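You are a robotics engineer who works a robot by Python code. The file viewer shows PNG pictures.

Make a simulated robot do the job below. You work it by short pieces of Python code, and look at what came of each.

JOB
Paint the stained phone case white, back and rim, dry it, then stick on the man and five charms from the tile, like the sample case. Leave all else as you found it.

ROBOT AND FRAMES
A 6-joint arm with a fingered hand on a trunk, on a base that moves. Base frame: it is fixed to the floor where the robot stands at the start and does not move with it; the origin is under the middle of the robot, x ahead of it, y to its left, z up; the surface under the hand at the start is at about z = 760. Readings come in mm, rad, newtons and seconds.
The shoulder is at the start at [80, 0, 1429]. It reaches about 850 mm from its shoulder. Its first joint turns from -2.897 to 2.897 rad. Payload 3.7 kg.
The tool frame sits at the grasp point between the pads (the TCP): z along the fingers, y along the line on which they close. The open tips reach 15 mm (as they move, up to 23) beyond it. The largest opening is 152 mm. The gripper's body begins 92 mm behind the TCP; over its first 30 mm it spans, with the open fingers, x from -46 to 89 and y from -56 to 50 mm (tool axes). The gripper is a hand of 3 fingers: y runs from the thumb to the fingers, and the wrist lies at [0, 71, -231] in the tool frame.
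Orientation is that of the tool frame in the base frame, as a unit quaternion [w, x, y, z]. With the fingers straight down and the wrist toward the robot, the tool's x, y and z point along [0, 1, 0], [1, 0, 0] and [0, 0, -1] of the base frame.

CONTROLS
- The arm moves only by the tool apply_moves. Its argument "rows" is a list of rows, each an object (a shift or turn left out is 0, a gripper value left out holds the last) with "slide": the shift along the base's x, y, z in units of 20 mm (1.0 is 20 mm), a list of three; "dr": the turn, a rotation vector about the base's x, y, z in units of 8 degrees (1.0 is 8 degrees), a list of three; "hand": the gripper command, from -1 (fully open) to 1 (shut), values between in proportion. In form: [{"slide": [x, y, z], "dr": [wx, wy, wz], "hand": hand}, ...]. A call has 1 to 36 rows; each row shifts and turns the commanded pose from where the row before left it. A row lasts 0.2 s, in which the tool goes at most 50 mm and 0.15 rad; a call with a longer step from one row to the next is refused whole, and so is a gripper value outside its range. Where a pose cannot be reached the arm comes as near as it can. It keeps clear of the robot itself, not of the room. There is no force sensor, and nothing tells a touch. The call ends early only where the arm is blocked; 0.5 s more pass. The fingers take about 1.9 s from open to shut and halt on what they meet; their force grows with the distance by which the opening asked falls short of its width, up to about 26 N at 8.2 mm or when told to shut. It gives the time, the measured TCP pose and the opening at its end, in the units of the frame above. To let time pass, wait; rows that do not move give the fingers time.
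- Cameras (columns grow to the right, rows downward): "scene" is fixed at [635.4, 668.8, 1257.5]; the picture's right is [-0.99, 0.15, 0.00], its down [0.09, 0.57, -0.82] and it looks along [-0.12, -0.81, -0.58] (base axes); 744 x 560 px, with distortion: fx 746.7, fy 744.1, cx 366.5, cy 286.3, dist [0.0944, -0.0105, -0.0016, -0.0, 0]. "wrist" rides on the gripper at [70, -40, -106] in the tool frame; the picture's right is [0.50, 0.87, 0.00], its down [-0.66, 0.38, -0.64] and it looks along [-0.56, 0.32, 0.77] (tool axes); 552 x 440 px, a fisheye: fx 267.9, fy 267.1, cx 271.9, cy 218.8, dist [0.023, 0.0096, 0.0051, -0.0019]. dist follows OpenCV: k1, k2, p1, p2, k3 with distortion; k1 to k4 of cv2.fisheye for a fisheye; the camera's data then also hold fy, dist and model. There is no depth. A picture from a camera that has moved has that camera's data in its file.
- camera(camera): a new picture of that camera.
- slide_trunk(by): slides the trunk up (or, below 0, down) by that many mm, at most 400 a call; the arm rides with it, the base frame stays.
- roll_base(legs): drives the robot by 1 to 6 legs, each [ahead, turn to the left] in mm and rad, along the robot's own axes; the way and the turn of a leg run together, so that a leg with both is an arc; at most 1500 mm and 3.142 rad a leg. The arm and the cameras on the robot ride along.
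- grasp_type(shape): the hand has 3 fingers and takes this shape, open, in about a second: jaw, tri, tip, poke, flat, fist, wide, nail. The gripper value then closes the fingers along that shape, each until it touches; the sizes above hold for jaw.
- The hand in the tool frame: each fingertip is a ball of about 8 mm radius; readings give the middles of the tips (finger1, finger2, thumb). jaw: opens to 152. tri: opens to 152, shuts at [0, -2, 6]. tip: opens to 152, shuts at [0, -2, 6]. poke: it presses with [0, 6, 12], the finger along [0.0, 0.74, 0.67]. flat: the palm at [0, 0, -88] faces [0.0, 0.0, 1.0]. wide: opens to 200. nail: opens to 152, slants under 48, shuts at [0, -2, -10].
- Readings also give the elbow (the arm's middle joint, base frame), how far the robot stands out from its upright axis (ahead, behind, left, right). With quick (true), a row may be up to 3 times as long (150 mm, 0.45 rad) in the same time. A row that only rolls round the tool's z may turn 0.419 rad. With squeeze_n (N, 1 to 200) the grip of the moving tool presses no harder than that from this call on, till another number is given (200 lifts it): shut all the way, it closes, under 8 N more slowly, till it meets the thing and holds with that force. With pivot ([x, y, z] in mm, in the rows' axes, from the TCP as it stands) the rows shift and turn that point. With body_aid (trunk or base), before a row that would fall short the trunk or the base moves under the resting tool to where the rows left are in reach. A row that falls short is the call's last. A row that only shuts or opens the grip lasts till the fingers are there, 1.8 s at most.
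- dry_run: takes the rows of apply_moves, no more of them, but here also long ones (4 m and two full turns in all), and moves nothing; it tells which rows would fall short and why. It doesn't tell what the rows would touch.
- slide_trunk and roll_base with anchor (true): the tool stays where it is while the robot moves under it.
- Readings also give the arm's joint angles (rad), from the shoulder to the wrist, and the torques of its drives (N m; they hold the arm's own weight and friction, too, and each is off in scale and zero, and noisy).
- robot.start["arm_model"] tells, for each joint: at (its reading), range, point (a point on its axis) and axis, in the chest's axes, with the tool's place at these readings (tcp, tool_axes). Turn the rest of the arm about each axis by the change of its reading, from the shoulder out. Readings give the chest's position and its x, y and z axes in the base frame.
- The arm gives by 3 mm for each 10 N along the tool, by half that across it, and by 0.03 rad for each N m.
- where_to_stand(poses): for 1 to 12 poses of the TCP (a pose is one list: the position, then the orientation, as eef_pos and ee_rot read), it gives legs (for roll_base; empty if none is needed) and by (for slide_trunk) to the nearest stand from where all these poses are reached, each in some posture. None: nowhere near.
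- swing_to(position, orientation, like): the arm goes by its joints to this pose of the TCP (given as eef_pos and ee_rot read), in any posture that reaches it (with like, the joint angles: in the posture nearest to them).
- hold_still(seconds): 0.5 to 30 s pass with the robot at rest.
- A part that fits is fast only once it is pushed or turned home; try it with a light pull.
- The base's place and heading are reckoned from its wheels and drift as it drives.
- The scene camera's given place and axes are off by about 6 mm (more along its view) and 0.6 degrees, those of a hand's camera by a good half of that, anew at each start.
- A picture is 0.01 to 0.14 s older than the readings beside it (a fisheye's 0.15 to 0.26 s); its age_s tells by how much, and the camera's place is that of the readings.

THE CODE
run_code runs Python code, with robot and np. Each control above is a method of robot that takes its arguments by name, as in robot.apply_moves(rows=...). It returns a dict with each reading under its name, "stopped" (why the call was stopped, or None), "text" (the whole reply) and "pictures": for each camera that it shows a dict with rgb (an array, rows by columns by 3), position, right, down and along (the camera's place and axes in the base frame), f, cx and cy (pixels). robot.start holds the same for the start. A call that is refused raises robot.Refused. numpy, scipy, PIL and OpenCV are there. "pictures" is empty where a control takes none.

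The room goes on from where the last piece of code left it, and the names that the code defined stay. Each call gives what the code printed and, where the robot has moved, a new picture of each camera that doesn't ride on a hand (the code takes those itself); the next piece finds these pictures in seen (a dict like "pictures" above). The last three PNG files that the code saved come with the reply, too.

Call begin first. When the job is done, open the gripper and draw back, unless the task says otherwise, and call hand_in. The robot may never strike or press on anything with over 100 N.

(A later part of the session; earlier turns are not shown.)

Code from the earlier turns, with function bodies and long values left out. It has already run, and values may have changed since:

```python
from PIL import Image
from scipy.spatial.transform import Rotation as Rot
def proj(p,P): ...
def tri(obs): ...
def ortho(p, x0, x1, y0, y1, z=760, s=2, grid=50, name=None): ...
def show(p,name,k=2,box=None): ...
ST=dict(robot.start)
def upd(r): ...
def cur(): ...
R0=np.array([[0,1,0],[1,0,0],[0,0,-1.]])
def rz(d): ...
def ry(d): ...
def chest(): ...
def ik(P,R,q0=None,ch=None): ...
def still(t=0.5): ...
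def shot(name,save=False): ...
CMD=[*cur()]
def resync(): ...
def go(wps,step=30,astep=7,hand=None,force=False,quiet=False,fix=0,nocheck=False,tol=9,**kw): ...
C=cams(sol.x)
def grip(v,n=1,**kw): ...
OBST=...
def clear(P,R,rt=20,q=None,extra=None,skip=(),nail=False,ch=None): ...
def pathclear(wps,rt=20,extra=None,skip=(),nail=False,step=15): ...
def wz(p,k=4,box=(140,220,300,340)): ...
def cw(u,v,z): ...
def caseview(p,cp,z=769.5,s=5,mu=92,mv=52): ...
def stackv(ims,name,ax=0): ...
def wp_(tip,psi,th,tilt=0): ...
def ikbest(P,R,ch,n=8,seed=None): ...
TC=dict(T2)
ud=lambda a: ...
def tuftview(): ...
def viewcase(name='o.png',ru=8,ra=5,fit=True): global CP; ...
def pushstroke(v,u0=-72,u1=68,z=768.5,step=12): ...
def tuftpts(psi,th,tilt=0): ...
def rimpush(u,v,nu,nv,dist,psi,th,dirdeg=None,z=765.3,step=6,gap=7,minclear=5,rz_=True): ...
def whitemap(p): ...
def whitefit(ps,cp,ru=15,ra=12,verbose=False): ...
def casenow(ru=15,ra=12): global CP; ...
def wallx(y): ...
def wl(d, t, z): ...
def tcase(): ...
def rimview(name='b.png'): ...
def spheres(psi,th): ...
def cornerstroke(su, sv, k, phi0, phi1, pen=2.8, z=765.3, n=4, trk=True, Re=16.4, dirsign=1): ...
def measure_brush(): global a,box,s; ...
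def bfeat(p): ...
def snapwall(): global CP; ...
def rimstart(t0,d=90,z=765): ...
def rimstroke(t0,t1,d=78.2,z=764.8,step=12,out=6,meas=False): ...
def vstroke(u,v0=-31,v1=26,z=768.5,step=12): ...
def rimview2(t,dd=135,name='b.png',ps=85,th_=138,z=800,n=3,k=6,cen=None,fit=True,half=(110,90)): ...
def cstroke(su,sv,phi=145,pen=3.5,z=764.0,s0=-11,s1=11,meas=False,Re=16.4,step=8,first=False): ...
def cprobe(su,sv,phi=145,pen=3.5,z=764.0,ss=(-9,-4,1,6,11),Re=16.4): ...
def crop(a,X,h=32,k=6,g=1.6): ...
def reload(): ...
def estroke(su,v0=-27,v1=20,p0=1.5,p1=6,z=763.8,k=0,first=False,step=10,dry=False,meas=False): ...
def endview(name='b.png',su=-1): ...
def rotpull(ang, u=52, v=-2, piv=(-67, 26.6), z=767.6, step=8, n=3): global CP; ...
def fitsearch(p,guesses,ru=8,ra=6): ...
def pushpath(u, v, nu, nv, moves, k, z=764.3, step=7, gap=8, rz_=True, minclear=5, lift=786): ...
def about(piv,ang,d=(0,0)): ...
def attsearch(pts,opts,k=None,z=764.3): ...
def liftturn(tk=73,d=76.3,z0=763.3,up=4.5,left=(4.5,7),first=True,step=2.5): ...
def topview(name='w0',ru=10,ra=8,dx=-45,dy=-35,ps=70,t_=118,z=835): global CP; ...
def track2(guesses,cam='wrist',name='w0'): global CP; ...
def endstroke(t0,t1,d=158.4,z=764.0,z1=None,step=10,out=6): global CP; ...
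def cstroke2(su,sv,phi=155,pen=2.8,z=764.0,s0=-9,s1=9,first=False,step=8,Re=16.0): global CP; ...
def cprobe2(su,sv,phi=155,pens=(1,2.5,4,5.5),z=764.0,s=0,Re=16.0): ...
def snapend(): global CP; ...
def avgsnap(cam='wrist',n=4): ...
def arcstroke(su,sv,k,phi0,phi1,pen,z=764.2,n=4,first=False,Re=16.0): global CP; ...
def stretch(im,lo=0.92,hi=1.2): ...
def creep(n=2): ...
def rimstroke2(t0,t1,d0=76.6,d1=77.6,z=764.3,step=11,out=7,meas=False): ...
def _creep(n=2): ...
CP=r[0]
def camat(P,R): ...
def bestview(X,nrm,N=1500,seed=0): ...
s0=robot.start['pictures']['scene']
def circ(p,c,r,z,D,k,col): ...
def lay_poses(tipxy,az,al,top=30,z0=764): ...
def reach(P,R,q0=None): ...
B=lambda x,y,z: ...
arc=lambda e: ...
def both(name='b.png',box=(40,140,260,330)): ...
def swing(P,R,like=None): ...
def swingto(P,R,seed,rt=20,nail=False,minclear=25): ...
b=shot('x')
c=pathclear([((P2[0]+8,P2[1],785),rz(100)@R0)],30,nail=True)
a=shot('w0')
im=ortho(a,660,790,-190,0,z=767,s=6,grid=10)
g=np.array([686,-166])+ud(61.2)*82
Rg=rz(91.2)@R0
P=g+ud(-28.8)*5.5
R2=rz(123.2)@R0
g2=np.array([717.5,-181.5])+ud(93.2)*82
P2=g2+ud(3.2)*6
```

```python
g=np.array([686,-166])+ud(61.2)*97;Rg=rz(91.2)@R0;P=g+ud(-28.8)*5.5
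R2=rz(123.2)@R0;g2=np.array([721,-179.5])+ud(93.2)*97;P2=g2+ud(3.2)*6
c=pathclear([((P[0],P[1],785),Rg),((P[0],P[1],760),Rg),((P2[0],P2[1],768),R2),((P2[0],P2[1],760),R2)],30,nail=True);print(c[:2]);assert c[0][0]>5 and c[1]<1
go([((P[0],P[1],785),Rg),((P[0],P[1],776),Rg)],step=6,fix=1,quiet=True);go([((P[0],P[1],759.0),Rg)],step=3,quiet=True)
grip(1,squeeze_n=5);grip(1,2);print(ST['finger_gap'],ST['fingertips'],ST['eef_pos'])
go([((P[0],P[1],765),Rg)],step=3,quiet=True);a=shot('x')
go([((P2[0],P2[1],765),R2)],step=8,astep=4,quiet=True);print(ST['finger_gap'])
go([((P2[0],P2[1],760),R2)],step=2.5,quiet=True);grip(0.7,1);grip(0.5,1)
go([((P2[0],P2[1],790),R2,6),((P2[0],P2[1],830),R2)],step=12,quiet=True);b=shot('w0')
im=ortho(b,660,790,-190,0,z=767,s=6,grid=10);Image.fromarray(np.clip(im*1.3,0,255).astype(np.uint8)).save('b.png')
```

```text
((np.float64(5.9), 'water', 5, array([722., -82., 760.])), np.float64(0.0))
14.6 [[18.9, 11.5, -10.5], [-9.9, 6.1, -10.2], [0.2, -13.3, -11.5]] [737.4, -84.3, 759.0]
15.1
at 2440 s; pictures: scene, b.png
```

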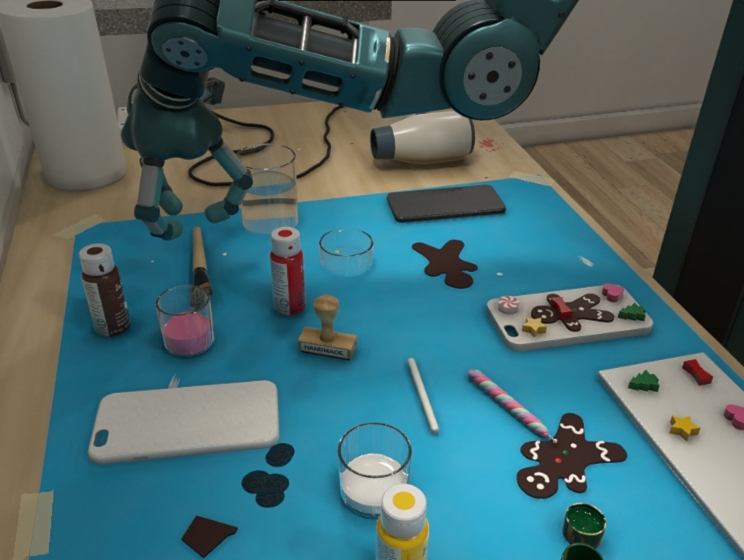

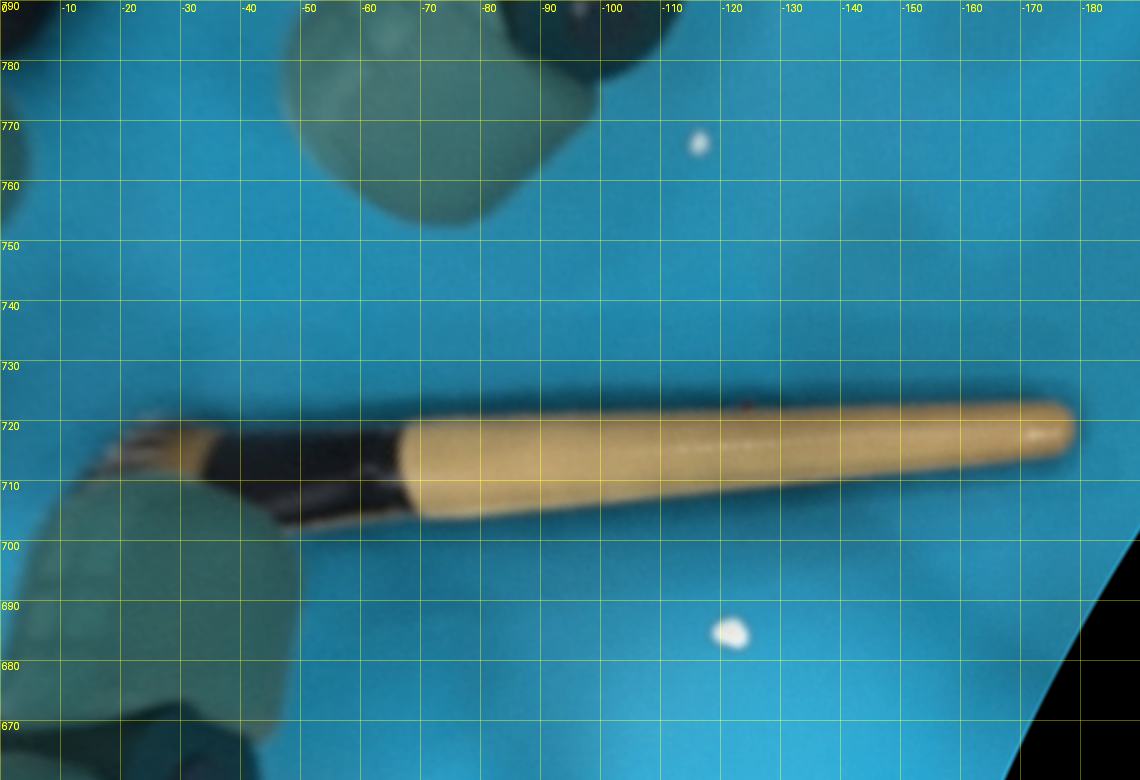

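```python
go([((725,-10,880),rz(125)@R0)],step=20,quiet=True);b=shot('w0',True);s=avgsnap('scene')
box=(160,215,250,325);f=lambda p:np.array(Image.fromarray(np.clip(p['rgb']*1.4,0,255).astype(np.uint8)).crop(box).resize((720,880),Image.BICUBIC))
Image.fromarray(np.hstack([f(s0),f(s)])).save('o.png')
im=ortho(b,660,770,-130,10,z=767,s=7,grid=10);Image.fromarray(np.clip(im*1.4,0,255).astype(np.uint8)).save('b.png')
```

```text
at 2442 s; pictures: scene, w0.png, o.png, b.png
```

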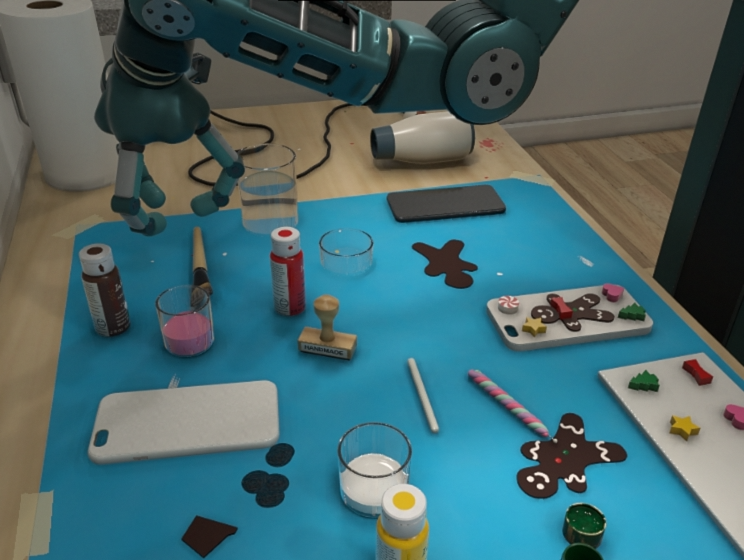

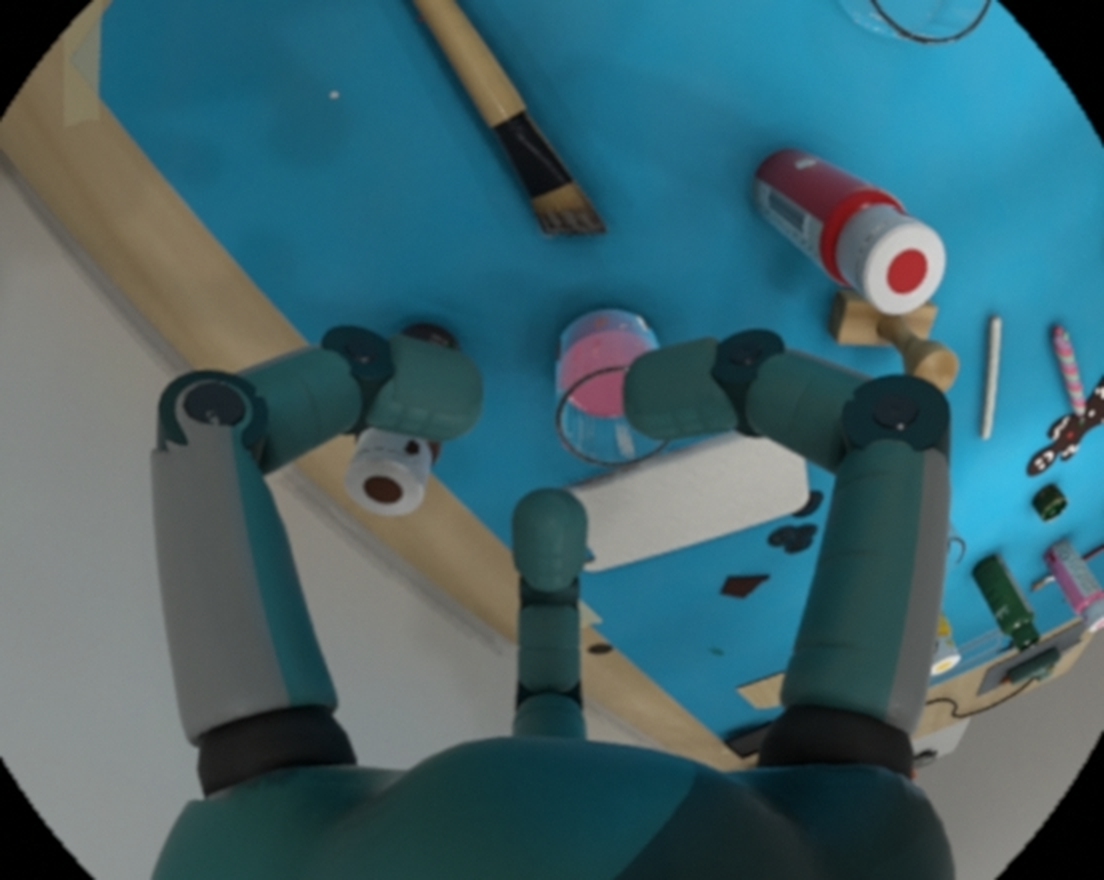

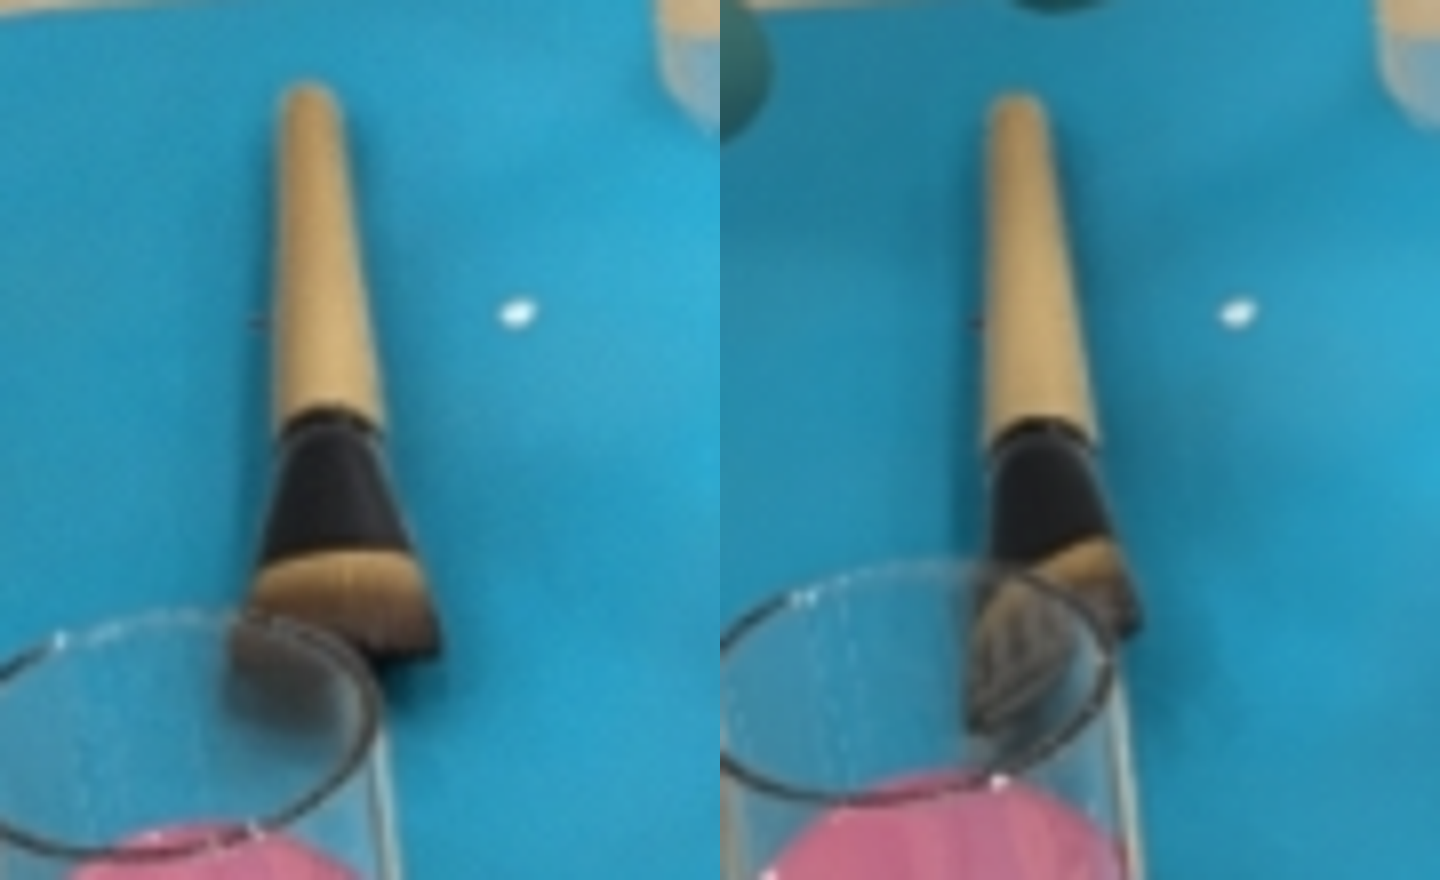

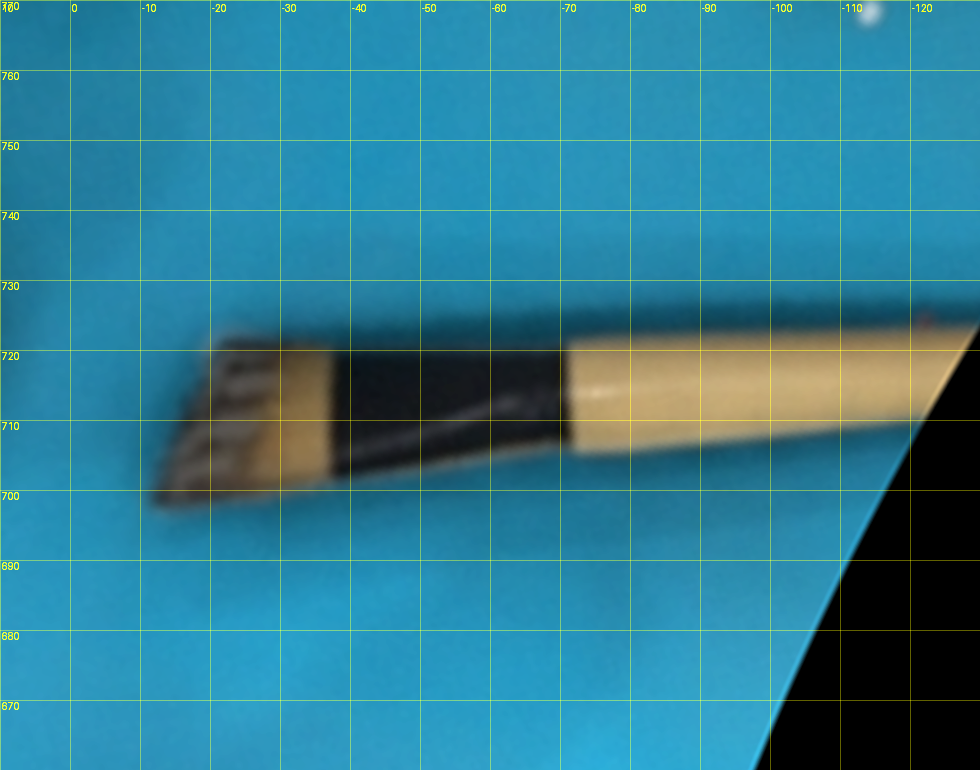

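```python
grip(1,1,squeeze_n=10);print(ST['fingertips'])
Rr=rz(140)@R0
c=pathclear([((716,-82,830),Rr),((716,-82,775),Rr),((704,-82,775),Rr)],9,nail=True);print(c[:2]);assert c[0][0]>5 and c[1]<1
go([((716,-82,830),Rr),((716,-82,783),Rr,10)],step=20,fix=2)
go([((716,-82,774.3),Rr,2),((706,-82,774.3),Rr,2.5)],quiet=True);print(cur()[0])
go([((706,-82,790),Rr,5),((725,-30,870),rz(125)@R0)],step=20,quiet=True);b=shot('w0');s=avgsnap('scene')
Image.fromarray(np.hstack([f(s0),f(s)])).save('o.png')
im=ortho(b,660,770,-130,10,z=767,s=7,grid=10);Image.fromarray(np.clip(im*1.4,0,255).astype(np.uint8)).save('b.png')
```

```text
[[6.4, 3.3, -9.1], [-7.0, 3.9, -9.2], [0.0, -7.7, -8.6]]
((np.float64(18.3), 'water', 5, array([704., -82., 775.])), np.float64(0.0))
t 2447.3 at [718.3 -83.3 781. ] err [ 2.3 -1.3 -2. ] aerr [-0.16 -0.2   0.16] gap 0.1 q [ 0.09  0.29  0.    1.41 -0.41 -1.13 -2.48]
[707.2 -83.7 774.4]
at 2452 s; pictures: scene, o.png, b.png
```

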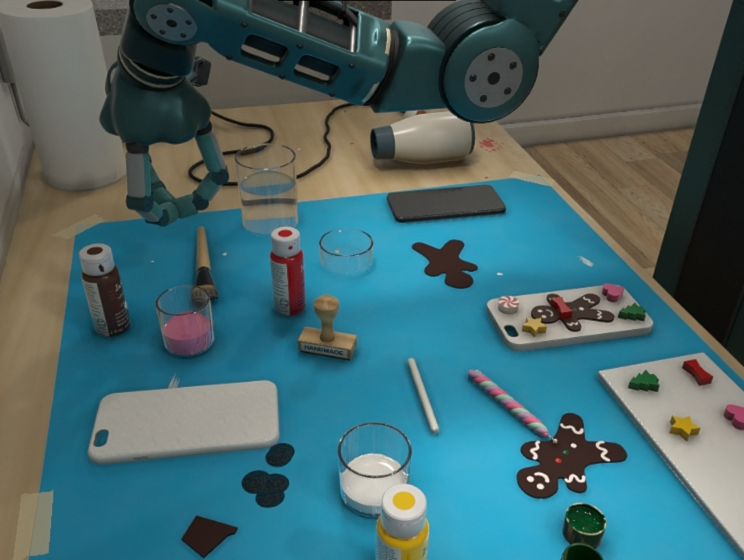

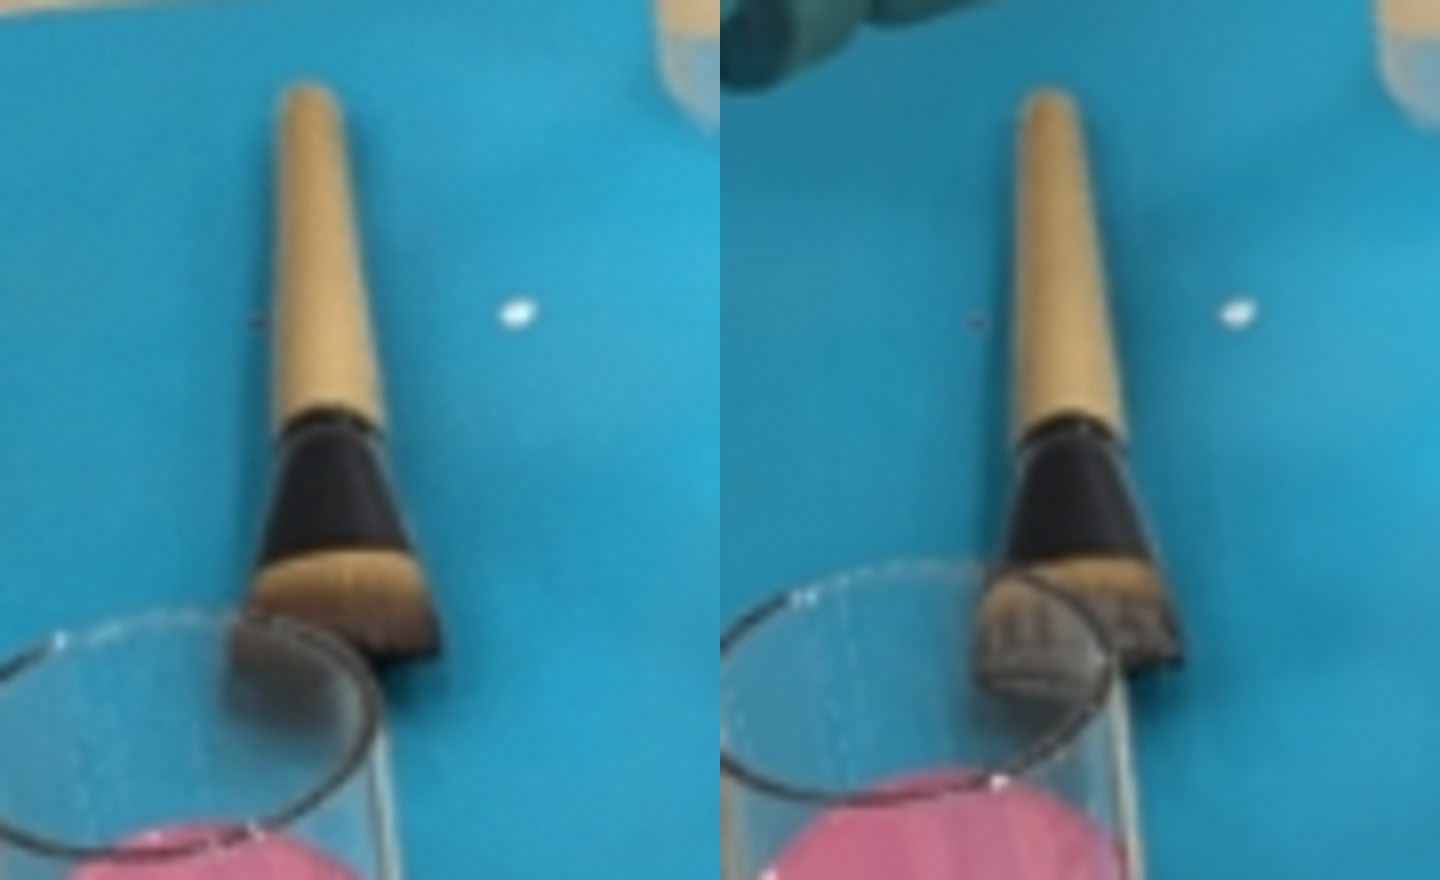

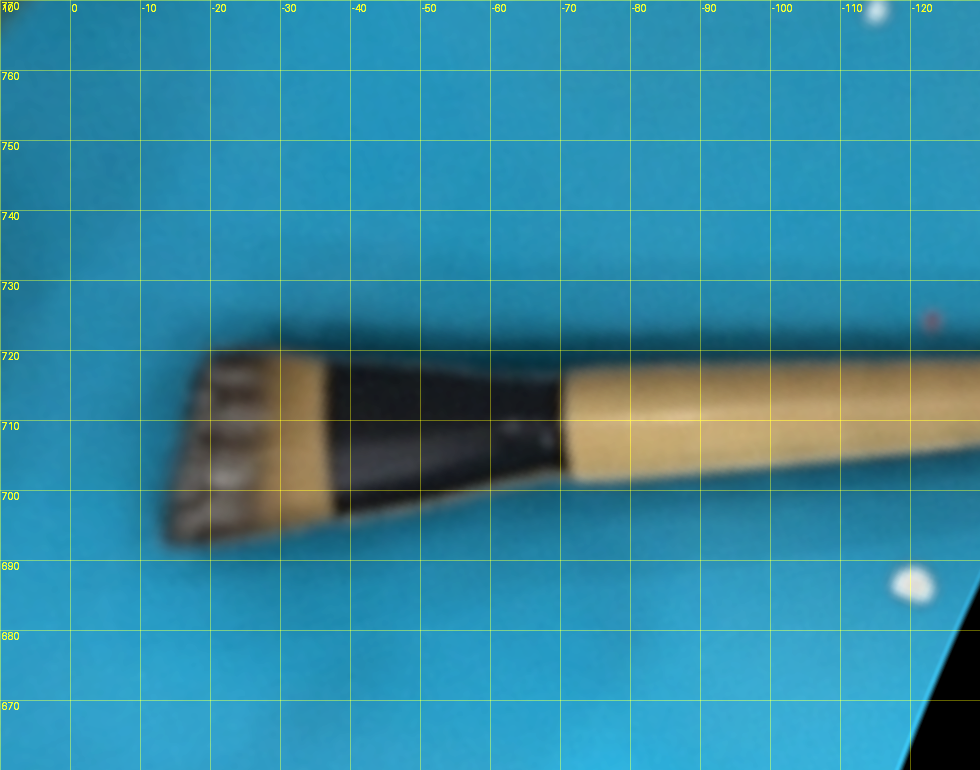

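```python
OBST['brush']=(712,-95,12,777)
Pv,Rv=wp_((754.92,247.83,800.21),33.2,50.3);cv_=camat(Pv,Rv)['position'];print(cv_)
def poses_for_cam(cpos,X,N=400,seed=0,rt=9,nail=True,q0=None):
    rng=np.random.default_rng(seed);out=[]
    for i in range(N):
        R=Rot.from_rotvec(np.r_[rng.uniform(-45,45,2),0],degrees=True).as_matrix()@rz(rng.uniform(0,360))@R0
        P=cpos-R@TC['position'];u=proj(camat(P,R),X)
        if not(130<u[0]<420 and 50<u[1]<115): continue
        q,e=ik(P,R,q0)
        if e>0.5: continue
        c=clear(P,R,rt,q,nail=nail)
        if c[0]>15 and P[2]>800: out.append((np.abs(q-np.array(ST['joint angles'])).max(),P,R,q,c))
    out.sort(key=lambda x:x[0]);return out
o=poses_for_cam(cv_,cw(30,0,770),N=1500);print(len(o),[(round(x[0],2),x[1],x[4]) for x in o[:3]])
```

```text
[862.28 105.94 956.49]
9 [(np.float64(0.73), array([807.67, 208.07, 885.54]), (np.float64(42.8), 'wall', 5)), (np.float64(0.74), array([842.88, 215.19, 878.17]), (np.float64(18.8), 'wall', 19)), (np.float64(0.75), array([798.12, 195.4 , 876.95]), (np.float64(42.3), 'wall', 5))]
at 2452 s; pictures: none, as the robot has not moved
```

```python
_,PV,RV,QV,_=o[0]
wp=[((725,20,920),CMD[1]),(PV+[-20,0,30],RV),(PV,RV)];c=pathclear(wp,9,nail=True);print(c[:2])
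if c[0][0]>10 and c[1]<1: go(wp,step=25,quiet=True)
else:
    go(wp[:1],step=25,quiet=True);swingto(PV,RV,QV,rt=9,nail=True)
still();a=avgsnap(n=6);C['sheen0']=a
def sheen(a,name='b.png',lo=None):
    im=caseview(a,CP,s=5).astype(float).mean(2);m=np.median(im[200:700,150:370]);g=np.clip((im/m-0.8)/0.4,0,1)*255
    return g.astype(np.uint8)
r=whitefit([a],CP,6,4);print(r);CP=r[0]
Image.fromarray(sheen(a)).save('b.png');show(a,'w0.png')
```

```text
((np.float64(42.8), 'wall', 5, array([808., 208., 886.])), np.float64(0.0))
(array([714.03, 165.1 ,  -1.01]), 0.5412333607673645)
at 2456 s; pictures: scene, b.png, w0.png
```

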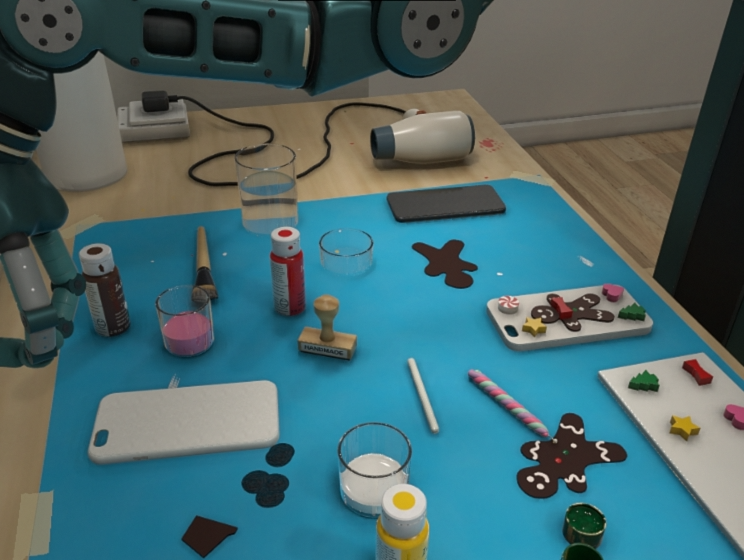

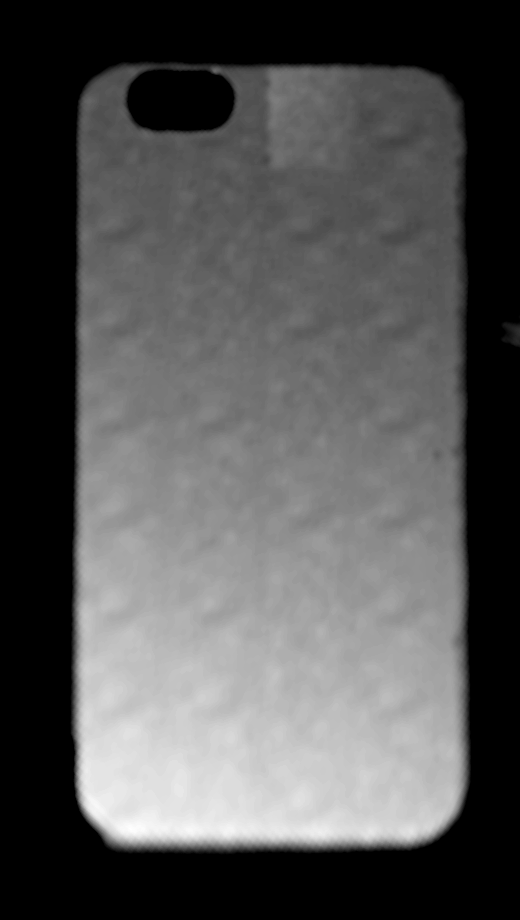

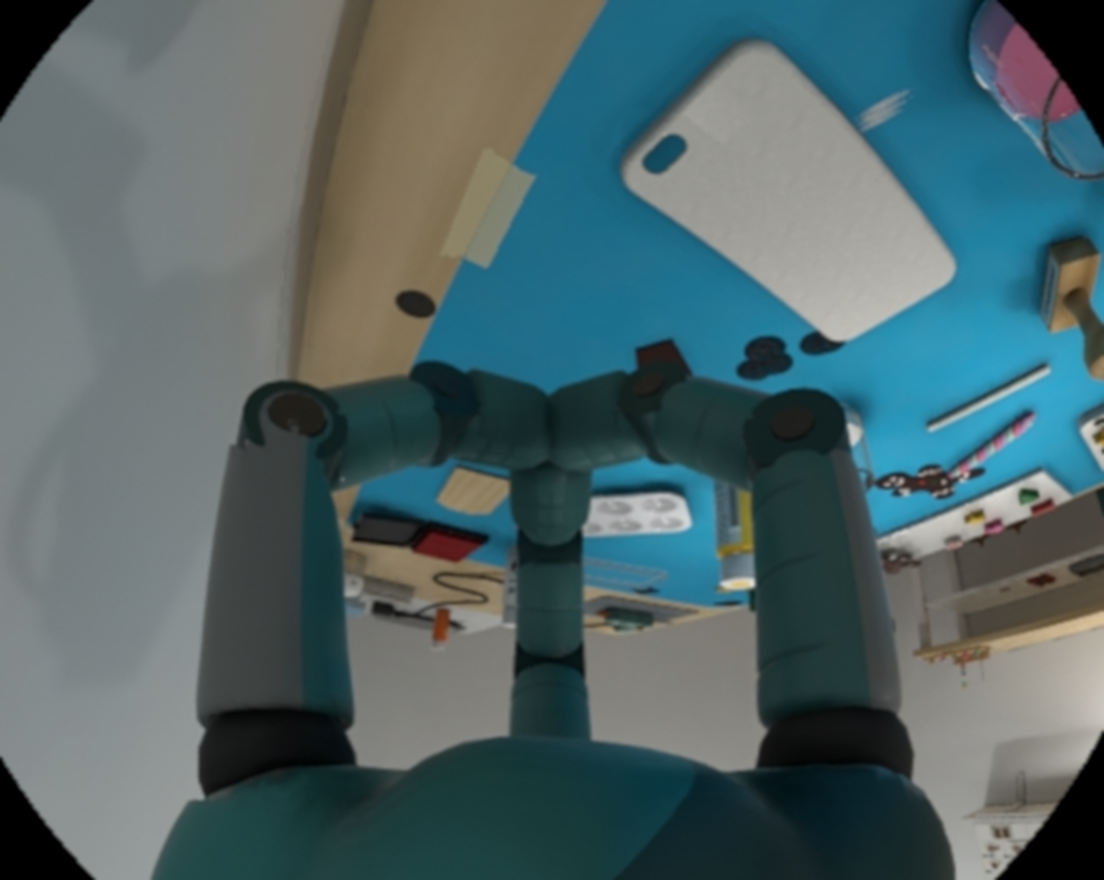

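```python
print(C['d1']['position'],C['d2']['position'])
Image.fromarray(np.hstack([crop(C[k],np.array([410,-380,800]),h=120,k=4,g=1.3) for k in ['d1','d2']])).save('b.png')
Image.fromarray(np.hstack([ortho(C[k],320,540,-520,-270,z=802,s=3.6,grid=20) for k in ['d1','d2']])).save('o.png')
print(ST.keys());print({k:ST[k] for k in ST if k not in ('pictures','text')})
```

```text
[ 292.64 -399.48 1007.83] [ 351.69 -287.63 1006.  ]
dict_keys(['stopped', 'text', 't', 'eef_pos', 'ee_rot', 'finger_gap', 'shape', 'fingertips', 'joint angles', 'joint torques', 'elbow', 'trunk travel left (down, up)', 'robot x, y, heading', 'stands out', 'chest position', 'chest axes', 'pictures', 'arm_model', "joints allow a turn about the tool's z of", 'out of reach, approached as far as the arm can'])
{'stopped': None, 't': 2455.9, 'eef_pos': [809.5, 207.8, 884.5], 'ee_rot': [-0.086, 0.708, -0.682, -0.159], 'finger_gap': 0.1, 'shape': 'nail', 'fingertips': [[5.5, 2.8, -9.3], [-7.0, 3.9, -9.2], [0.0, -7.7, -8.6]], 'joint angles': [-0.25, 0.693, 0.0, 1.075, 0.166, -1.108, -2.824], 'joint torques': [0.14, 15.63, 0.8, 5.54, 0.15, 0.64, 0.12], 'elbow': [507.8, 60.0, 1088.5], 'trunk travel left (down, up)': [-691.0, 149.0], 'robot x, y, heading': [191.8, -0.0, -0.004], 'stands out': [694.0, 268.0, 304.0, 304.0], 'chest position': [191.5, -0.6, 1330.9], 'chest axes': [[1.0, -0.0016, -0.0002], [0.0016, 1.0, -0.0001], [0.0002, 0.0001, 1.0]], 'arm_model': {'at': [0.3379, 0.68557, 0.0, 0.66602, -0.23771, -2.0101, -0.36565], 'range': [[-2.86234, 2.86234], [-1.15192, 2.16421], [0.0, 0.0], [0.03491, 2.56563], [-2.86234, 2.86234], [-2.00713, 0.95993], [-3.00197, 3.00197]], 'point': [[79.9, 0.1, 98.3], [80.0, 0.1, 0.1], [141.1, -21.4, -79.2], [309.4, -80.6, -241.9], [379.3, -105.2, -294.4], [543.2, -162.8, -333.1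], [498.2, -162.8, -386.7]], 'axis': [[0.0, -0.0001, -1.0], [-0.3316, -0.9434, 0.0], [0.0, 0.0, 0.0], [-0.3316, -0.9434, 0.0], [0.9208, -0.3237, -0.2175], [-0.2739, -0.9339, 0.2299], [-0.6428, 0.0, -0.7661]], 'slides': [False, False, False, False, False, False, False], 'tcp': [472.5, -162.8, -563.6], 'tool_axes': [[0.0, 1.0, 0.0], [1.0, 0.0, 0.0], [0.0, 0.0, -1.0]]}, "joints allow a turn about the tool's z of": [1.222, 0.0], 'out of reach, approached as far as the arm can': 'row 1'}
at 2456 s; pictures: b.png, o.png
```

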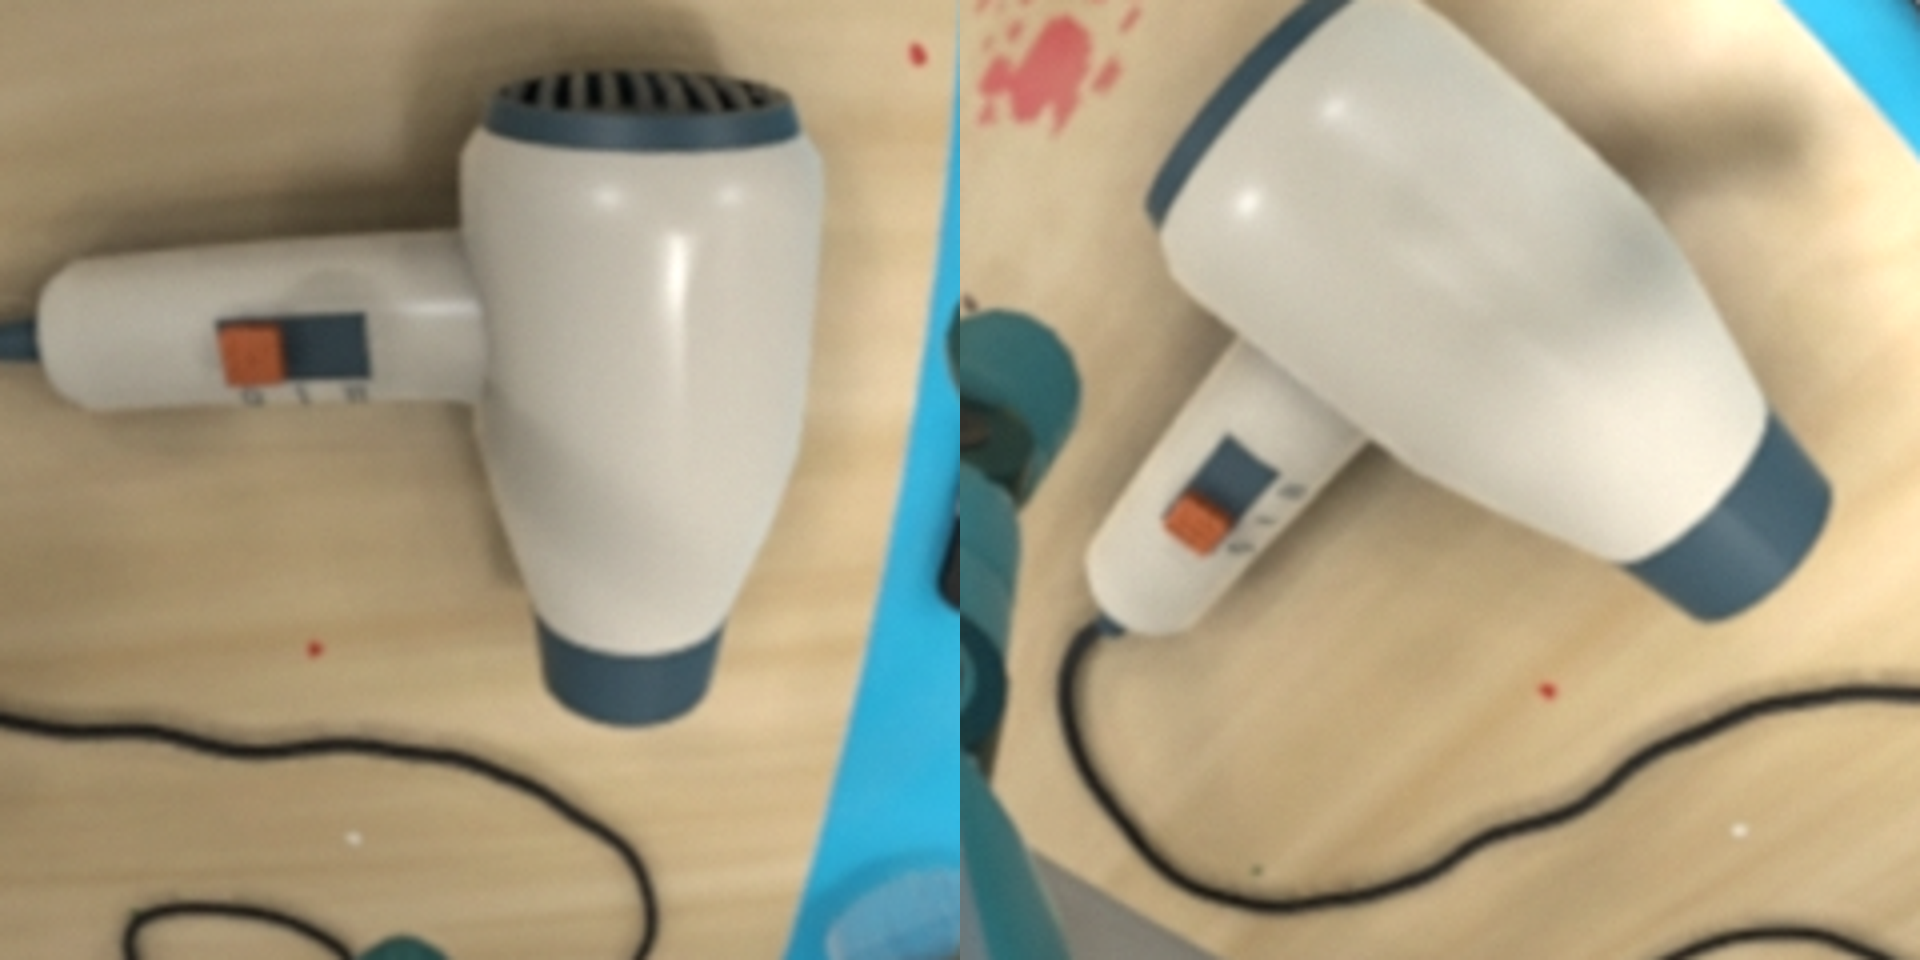

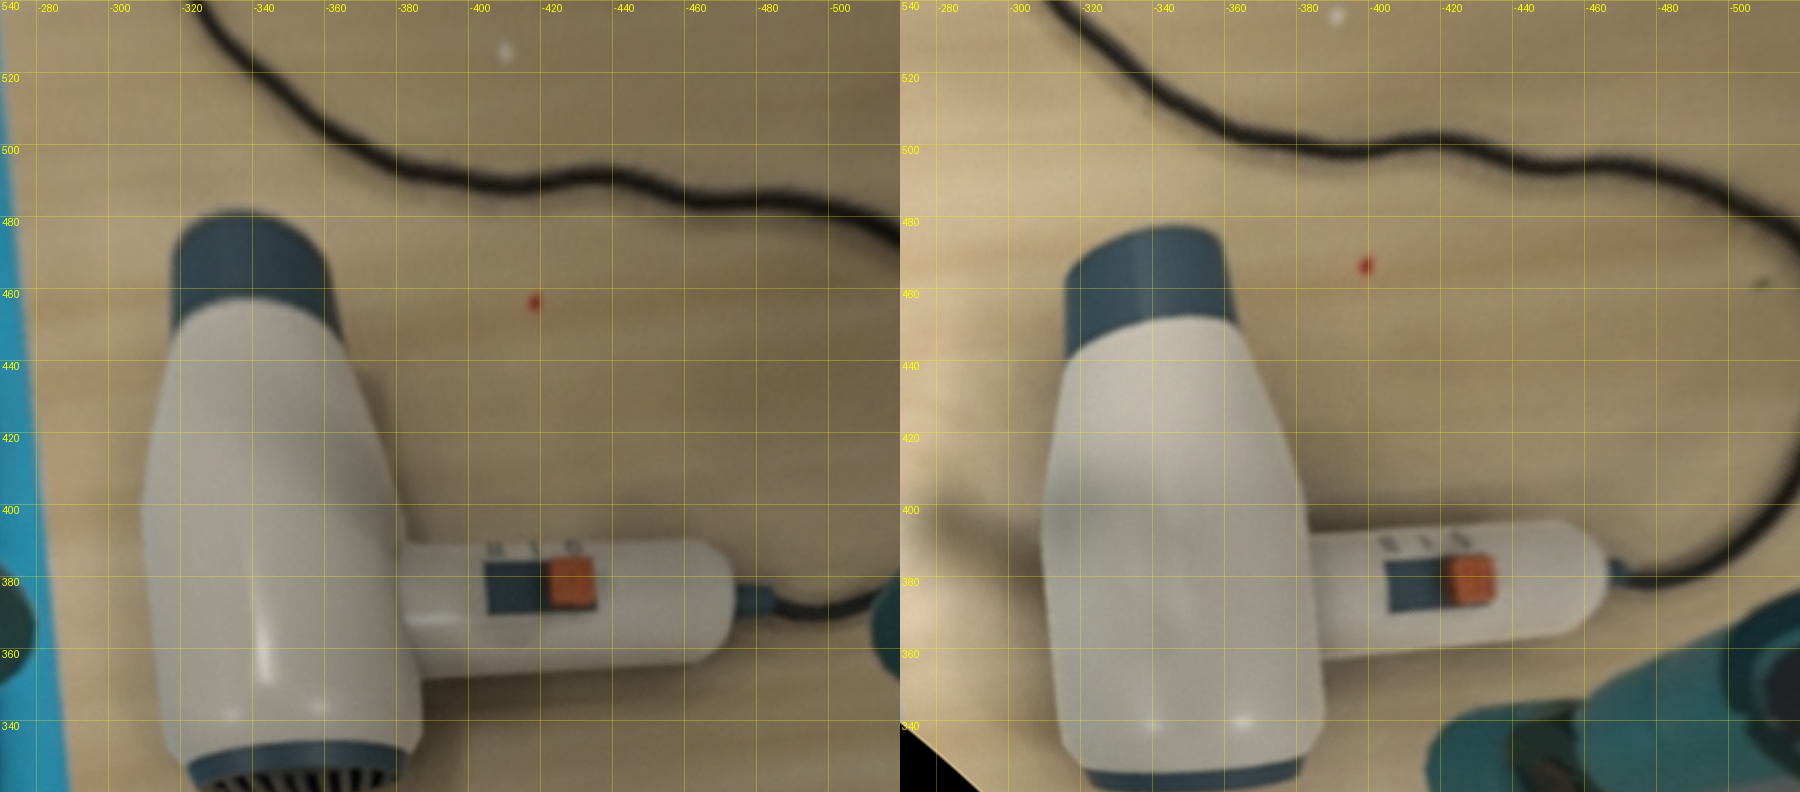

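```python
cc=chest()
Gd=np.array([372,-377,789.]);Rd=rz(155)@R0
DAX=np.r_[ud(5.2),0];DC=np.array([369,-347.5,796.]);NOZ=np.array([468,-338.5,796.]);HEND=np.array([382,-485,772.])
def dpose(aim,dist,el,az=95):
    # TCP pose such that the nozzle is dist from aim, blowing toward azimuth az, el degrees downward
    Q=rz(az)@ry(el)@rz(-5.2);d=Q@DAX;noz=np.asarray(aim,float)-d*dist
    return noz+Q@(Gd-NOZ),Q@Rd,noz+Q@(HEND-NOZ),noz
for zc in [1331,1400,1450]:
    ch=(np.array([cc[0][0],cc[0][1],zc]),cc[1])
    print(zc,'grasp',[np.round(q,2).tolist() for q in ikbest(Gd,Rd,ch,n=4)+[ik(Gd,Rd,[1.2,0.2,0,1.9,0.5,-1.5,2],ch)[0]]],ik(Gd,Rd,[1.2,0.2,0,1.9,0.5,-1.5,2],ch)[1])
    for el in [45,60]:
        for x in [660,770]:
            P,R,h,nz=dpose((x,165,770),130,el);q,e=ik(P,R,[-0.3,0.3,0,1.5,0.3,-1.3,2],ch);print('  ',el,x,round(e,1),np.round(q,2),P.round(),h.round(),nz.round())
```

```text
1331 grasp [[1.46, 0.15, 0.0, 1.63, 0.59, -1.41, 2.13], [1.46, 0.15, 0.0, 1.63, 0.59, -1.41, 2.13]] 1.9620726251868032e-11
   45 660 0.0 [-0.3   0.39  0.    1.72 -0.22 -1.81  2.09] [704.   1. 927.] [813.  -1. 915.] [668.  73. 862.]
   45 770 0.0 [-0.24  0.71  0.    1.14 -0.2  -1.54  2.09] [814.   1. 927.] [923.  -1. 915.] [778.  73. 862.]
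   60 660 0.0 [-0.52  0.47  0.    1.58 -0.53 -1.86  2.14] [700.  47. 965.] [809.  42. 956.] [666. 100. 883.]
   60 770 0.0 [-0.41  0.8   0.    0.96 -0.49 -1.55  2.2 ] [810.  47. 965.] [919.  42. 956.] [776. 100. 883.]
1400 grasp [[1.46, 0.16, 0.0, 1.36, 0.64, -1.19, 1.97], [1.46, 0.16, 0.0, 1.36, 0.64, -1.19, 1.97]] 6.014270787385749e-13
   45 660 0.0 [-0.3   0.33  0.    1.54 -0.21 -1.58  2.14] [704.   1. 927.] [813.  -1. 915.] [668.  73. 862.]
   45 770 0.0 [-0.24  0.71  0.    0.88 -0.2  -1.29  2.14] [814.   1. 927.] [923.  -1. 915.] [778.  73. 862.]
   60 660 0.0 [-0.52  0.42  0.    1.39 -0.51 -1.65  2.26] [700.  47. 965.] [809.  42. 956.] [666. 100. 883.]
   60 770 0.0 [-0.41  0.84  0.    0.62 -0.51 -1.29  2.35] [810.  47. 965.] [919.  42. 956.] [776. 100. 883.]
1450 grasp [[1.46, 0.21, 0.0, 1.09, 0.7, -1.02, 1.82], [1.46, 0.21, 0.0, 1.09, 0.7, -1.02, 1.82]] 3.388575916600932e-13
   45 660 0.0 [-0.3   0.32  0.    1.37 -0.22 -1.4   2.18] [704.   1. 927.] [813.  -1. 915.] [668.  73. 862.]
   45 770 0.0 [-0.24  0.79  0.    0.53 -0.23 -1.02  2.2 ] [814.   1. 927.] [923.  -1. 915.] [778.  73. 862.]
   60 660 0.0 [-0.52  0.42  0.    1.21 -0.51 -1.49  2.35] [700.  47. 965.] [809.  42. 956.] [666. 100. 883.]
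   60 770 8.5 [-0.41  0.93  0.    0.24 -0.57 -1.    2.5 ] [810.  47. 965.] [919.  42. 956.] [776. 100. 883.]
at 2456 s; pictures: none, as the robot has not moved
```

```python
OBST['dryer']=(385,-346,50,834);OBST['nozzle']=(445,-340,30,825)
go([(np.array([720,150,930.]),rz(150)@R0)],step=25,quiet=True)
upd(robot.slide_trunk(by=50));resync()
swingto((400,-400,930),rz(155)@R0,[1.3,0.2,0,1.9,0.6,-1.6,2.1],rt=9,nail=True)
a=shot('d3',True)
```

```text
swing clear (np.float64(66.7), 'towel', 15) zmin 930
swing t2464 [ 401.4 -400.1  929.5] [ 1.39  0.29  0.    1.8   0.56 -1.63  2.35]
at 2465 s; pictures: scene, d3.png
```

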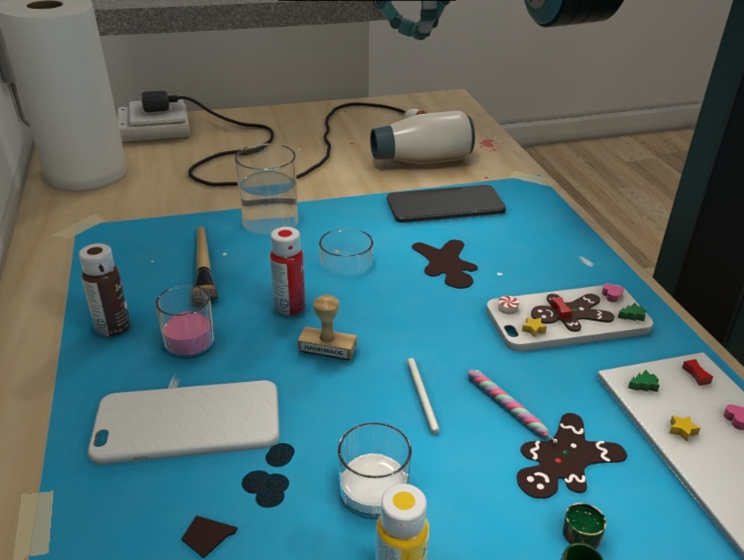

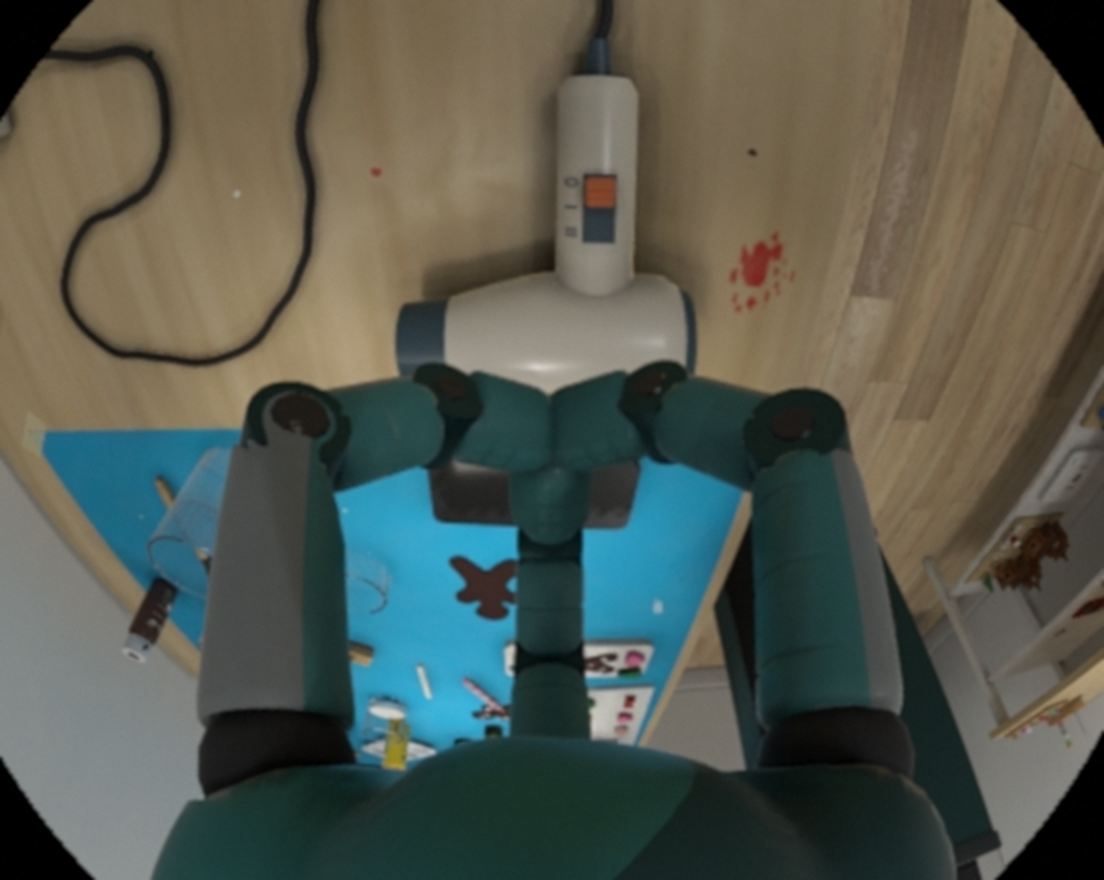

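```python
for n,P in [('d4',(378,-410,850)),('d5',(440,-415,840)),('d6',(325,-415,845))]:
    wp=[(np.array(P,float),rz(155)@R0)];c=pathclear(wp,9,nail=True);assert c[0][0]>5 and c[1]<1,c
    go(wp,step=20,quiet=True);still();C[n]=avgsnap(n=3)
K=np.array([378.7,-429,801.])
def knob(p,K=K,h=22):
    u=proj(p,K);x0,y0=int(u[0])-h,int(u[1])-h;im=p['rgb'][y0:y0+2*h,x0:x0+2*h].astype(float)
    r=(im[...,0]-im[...,2])/(im.sum(2)+10);w=np.clip((r-0.2)/0.15,0,1);yy,xx=np.mgrid[:2*h,:2*h]
    return np.array([(w*xx).sum()/w.sum()+x0,(w*yy).sum()/w.sum()+y0])
obs=[(C[n],*knob(C[n])) for n in ['d3','d4','d5','d6']];print(tri(obs))
Image.fromarray(np.hstack([crop(C[n],K,h=40,k=8,g=1.4) for n in ['d4','d5','d6']])).save('b.png')
Image.fromarray(np.hstack([ortho(C[k],340,420,-490,-370,z=800,s=5.4,grid=10) for k in ['d4','d5','d6']])).save('o.png')
```

```text
(array([ 379.71, -427.6 ,  799.48]), [array([0.7, 0.5]), array([-1.4, -0.2]), array([ 0.3, -0.6]), array([ 0.2, -0. ])])
at 2471 s; pictures: scene, b.png, o.png
```

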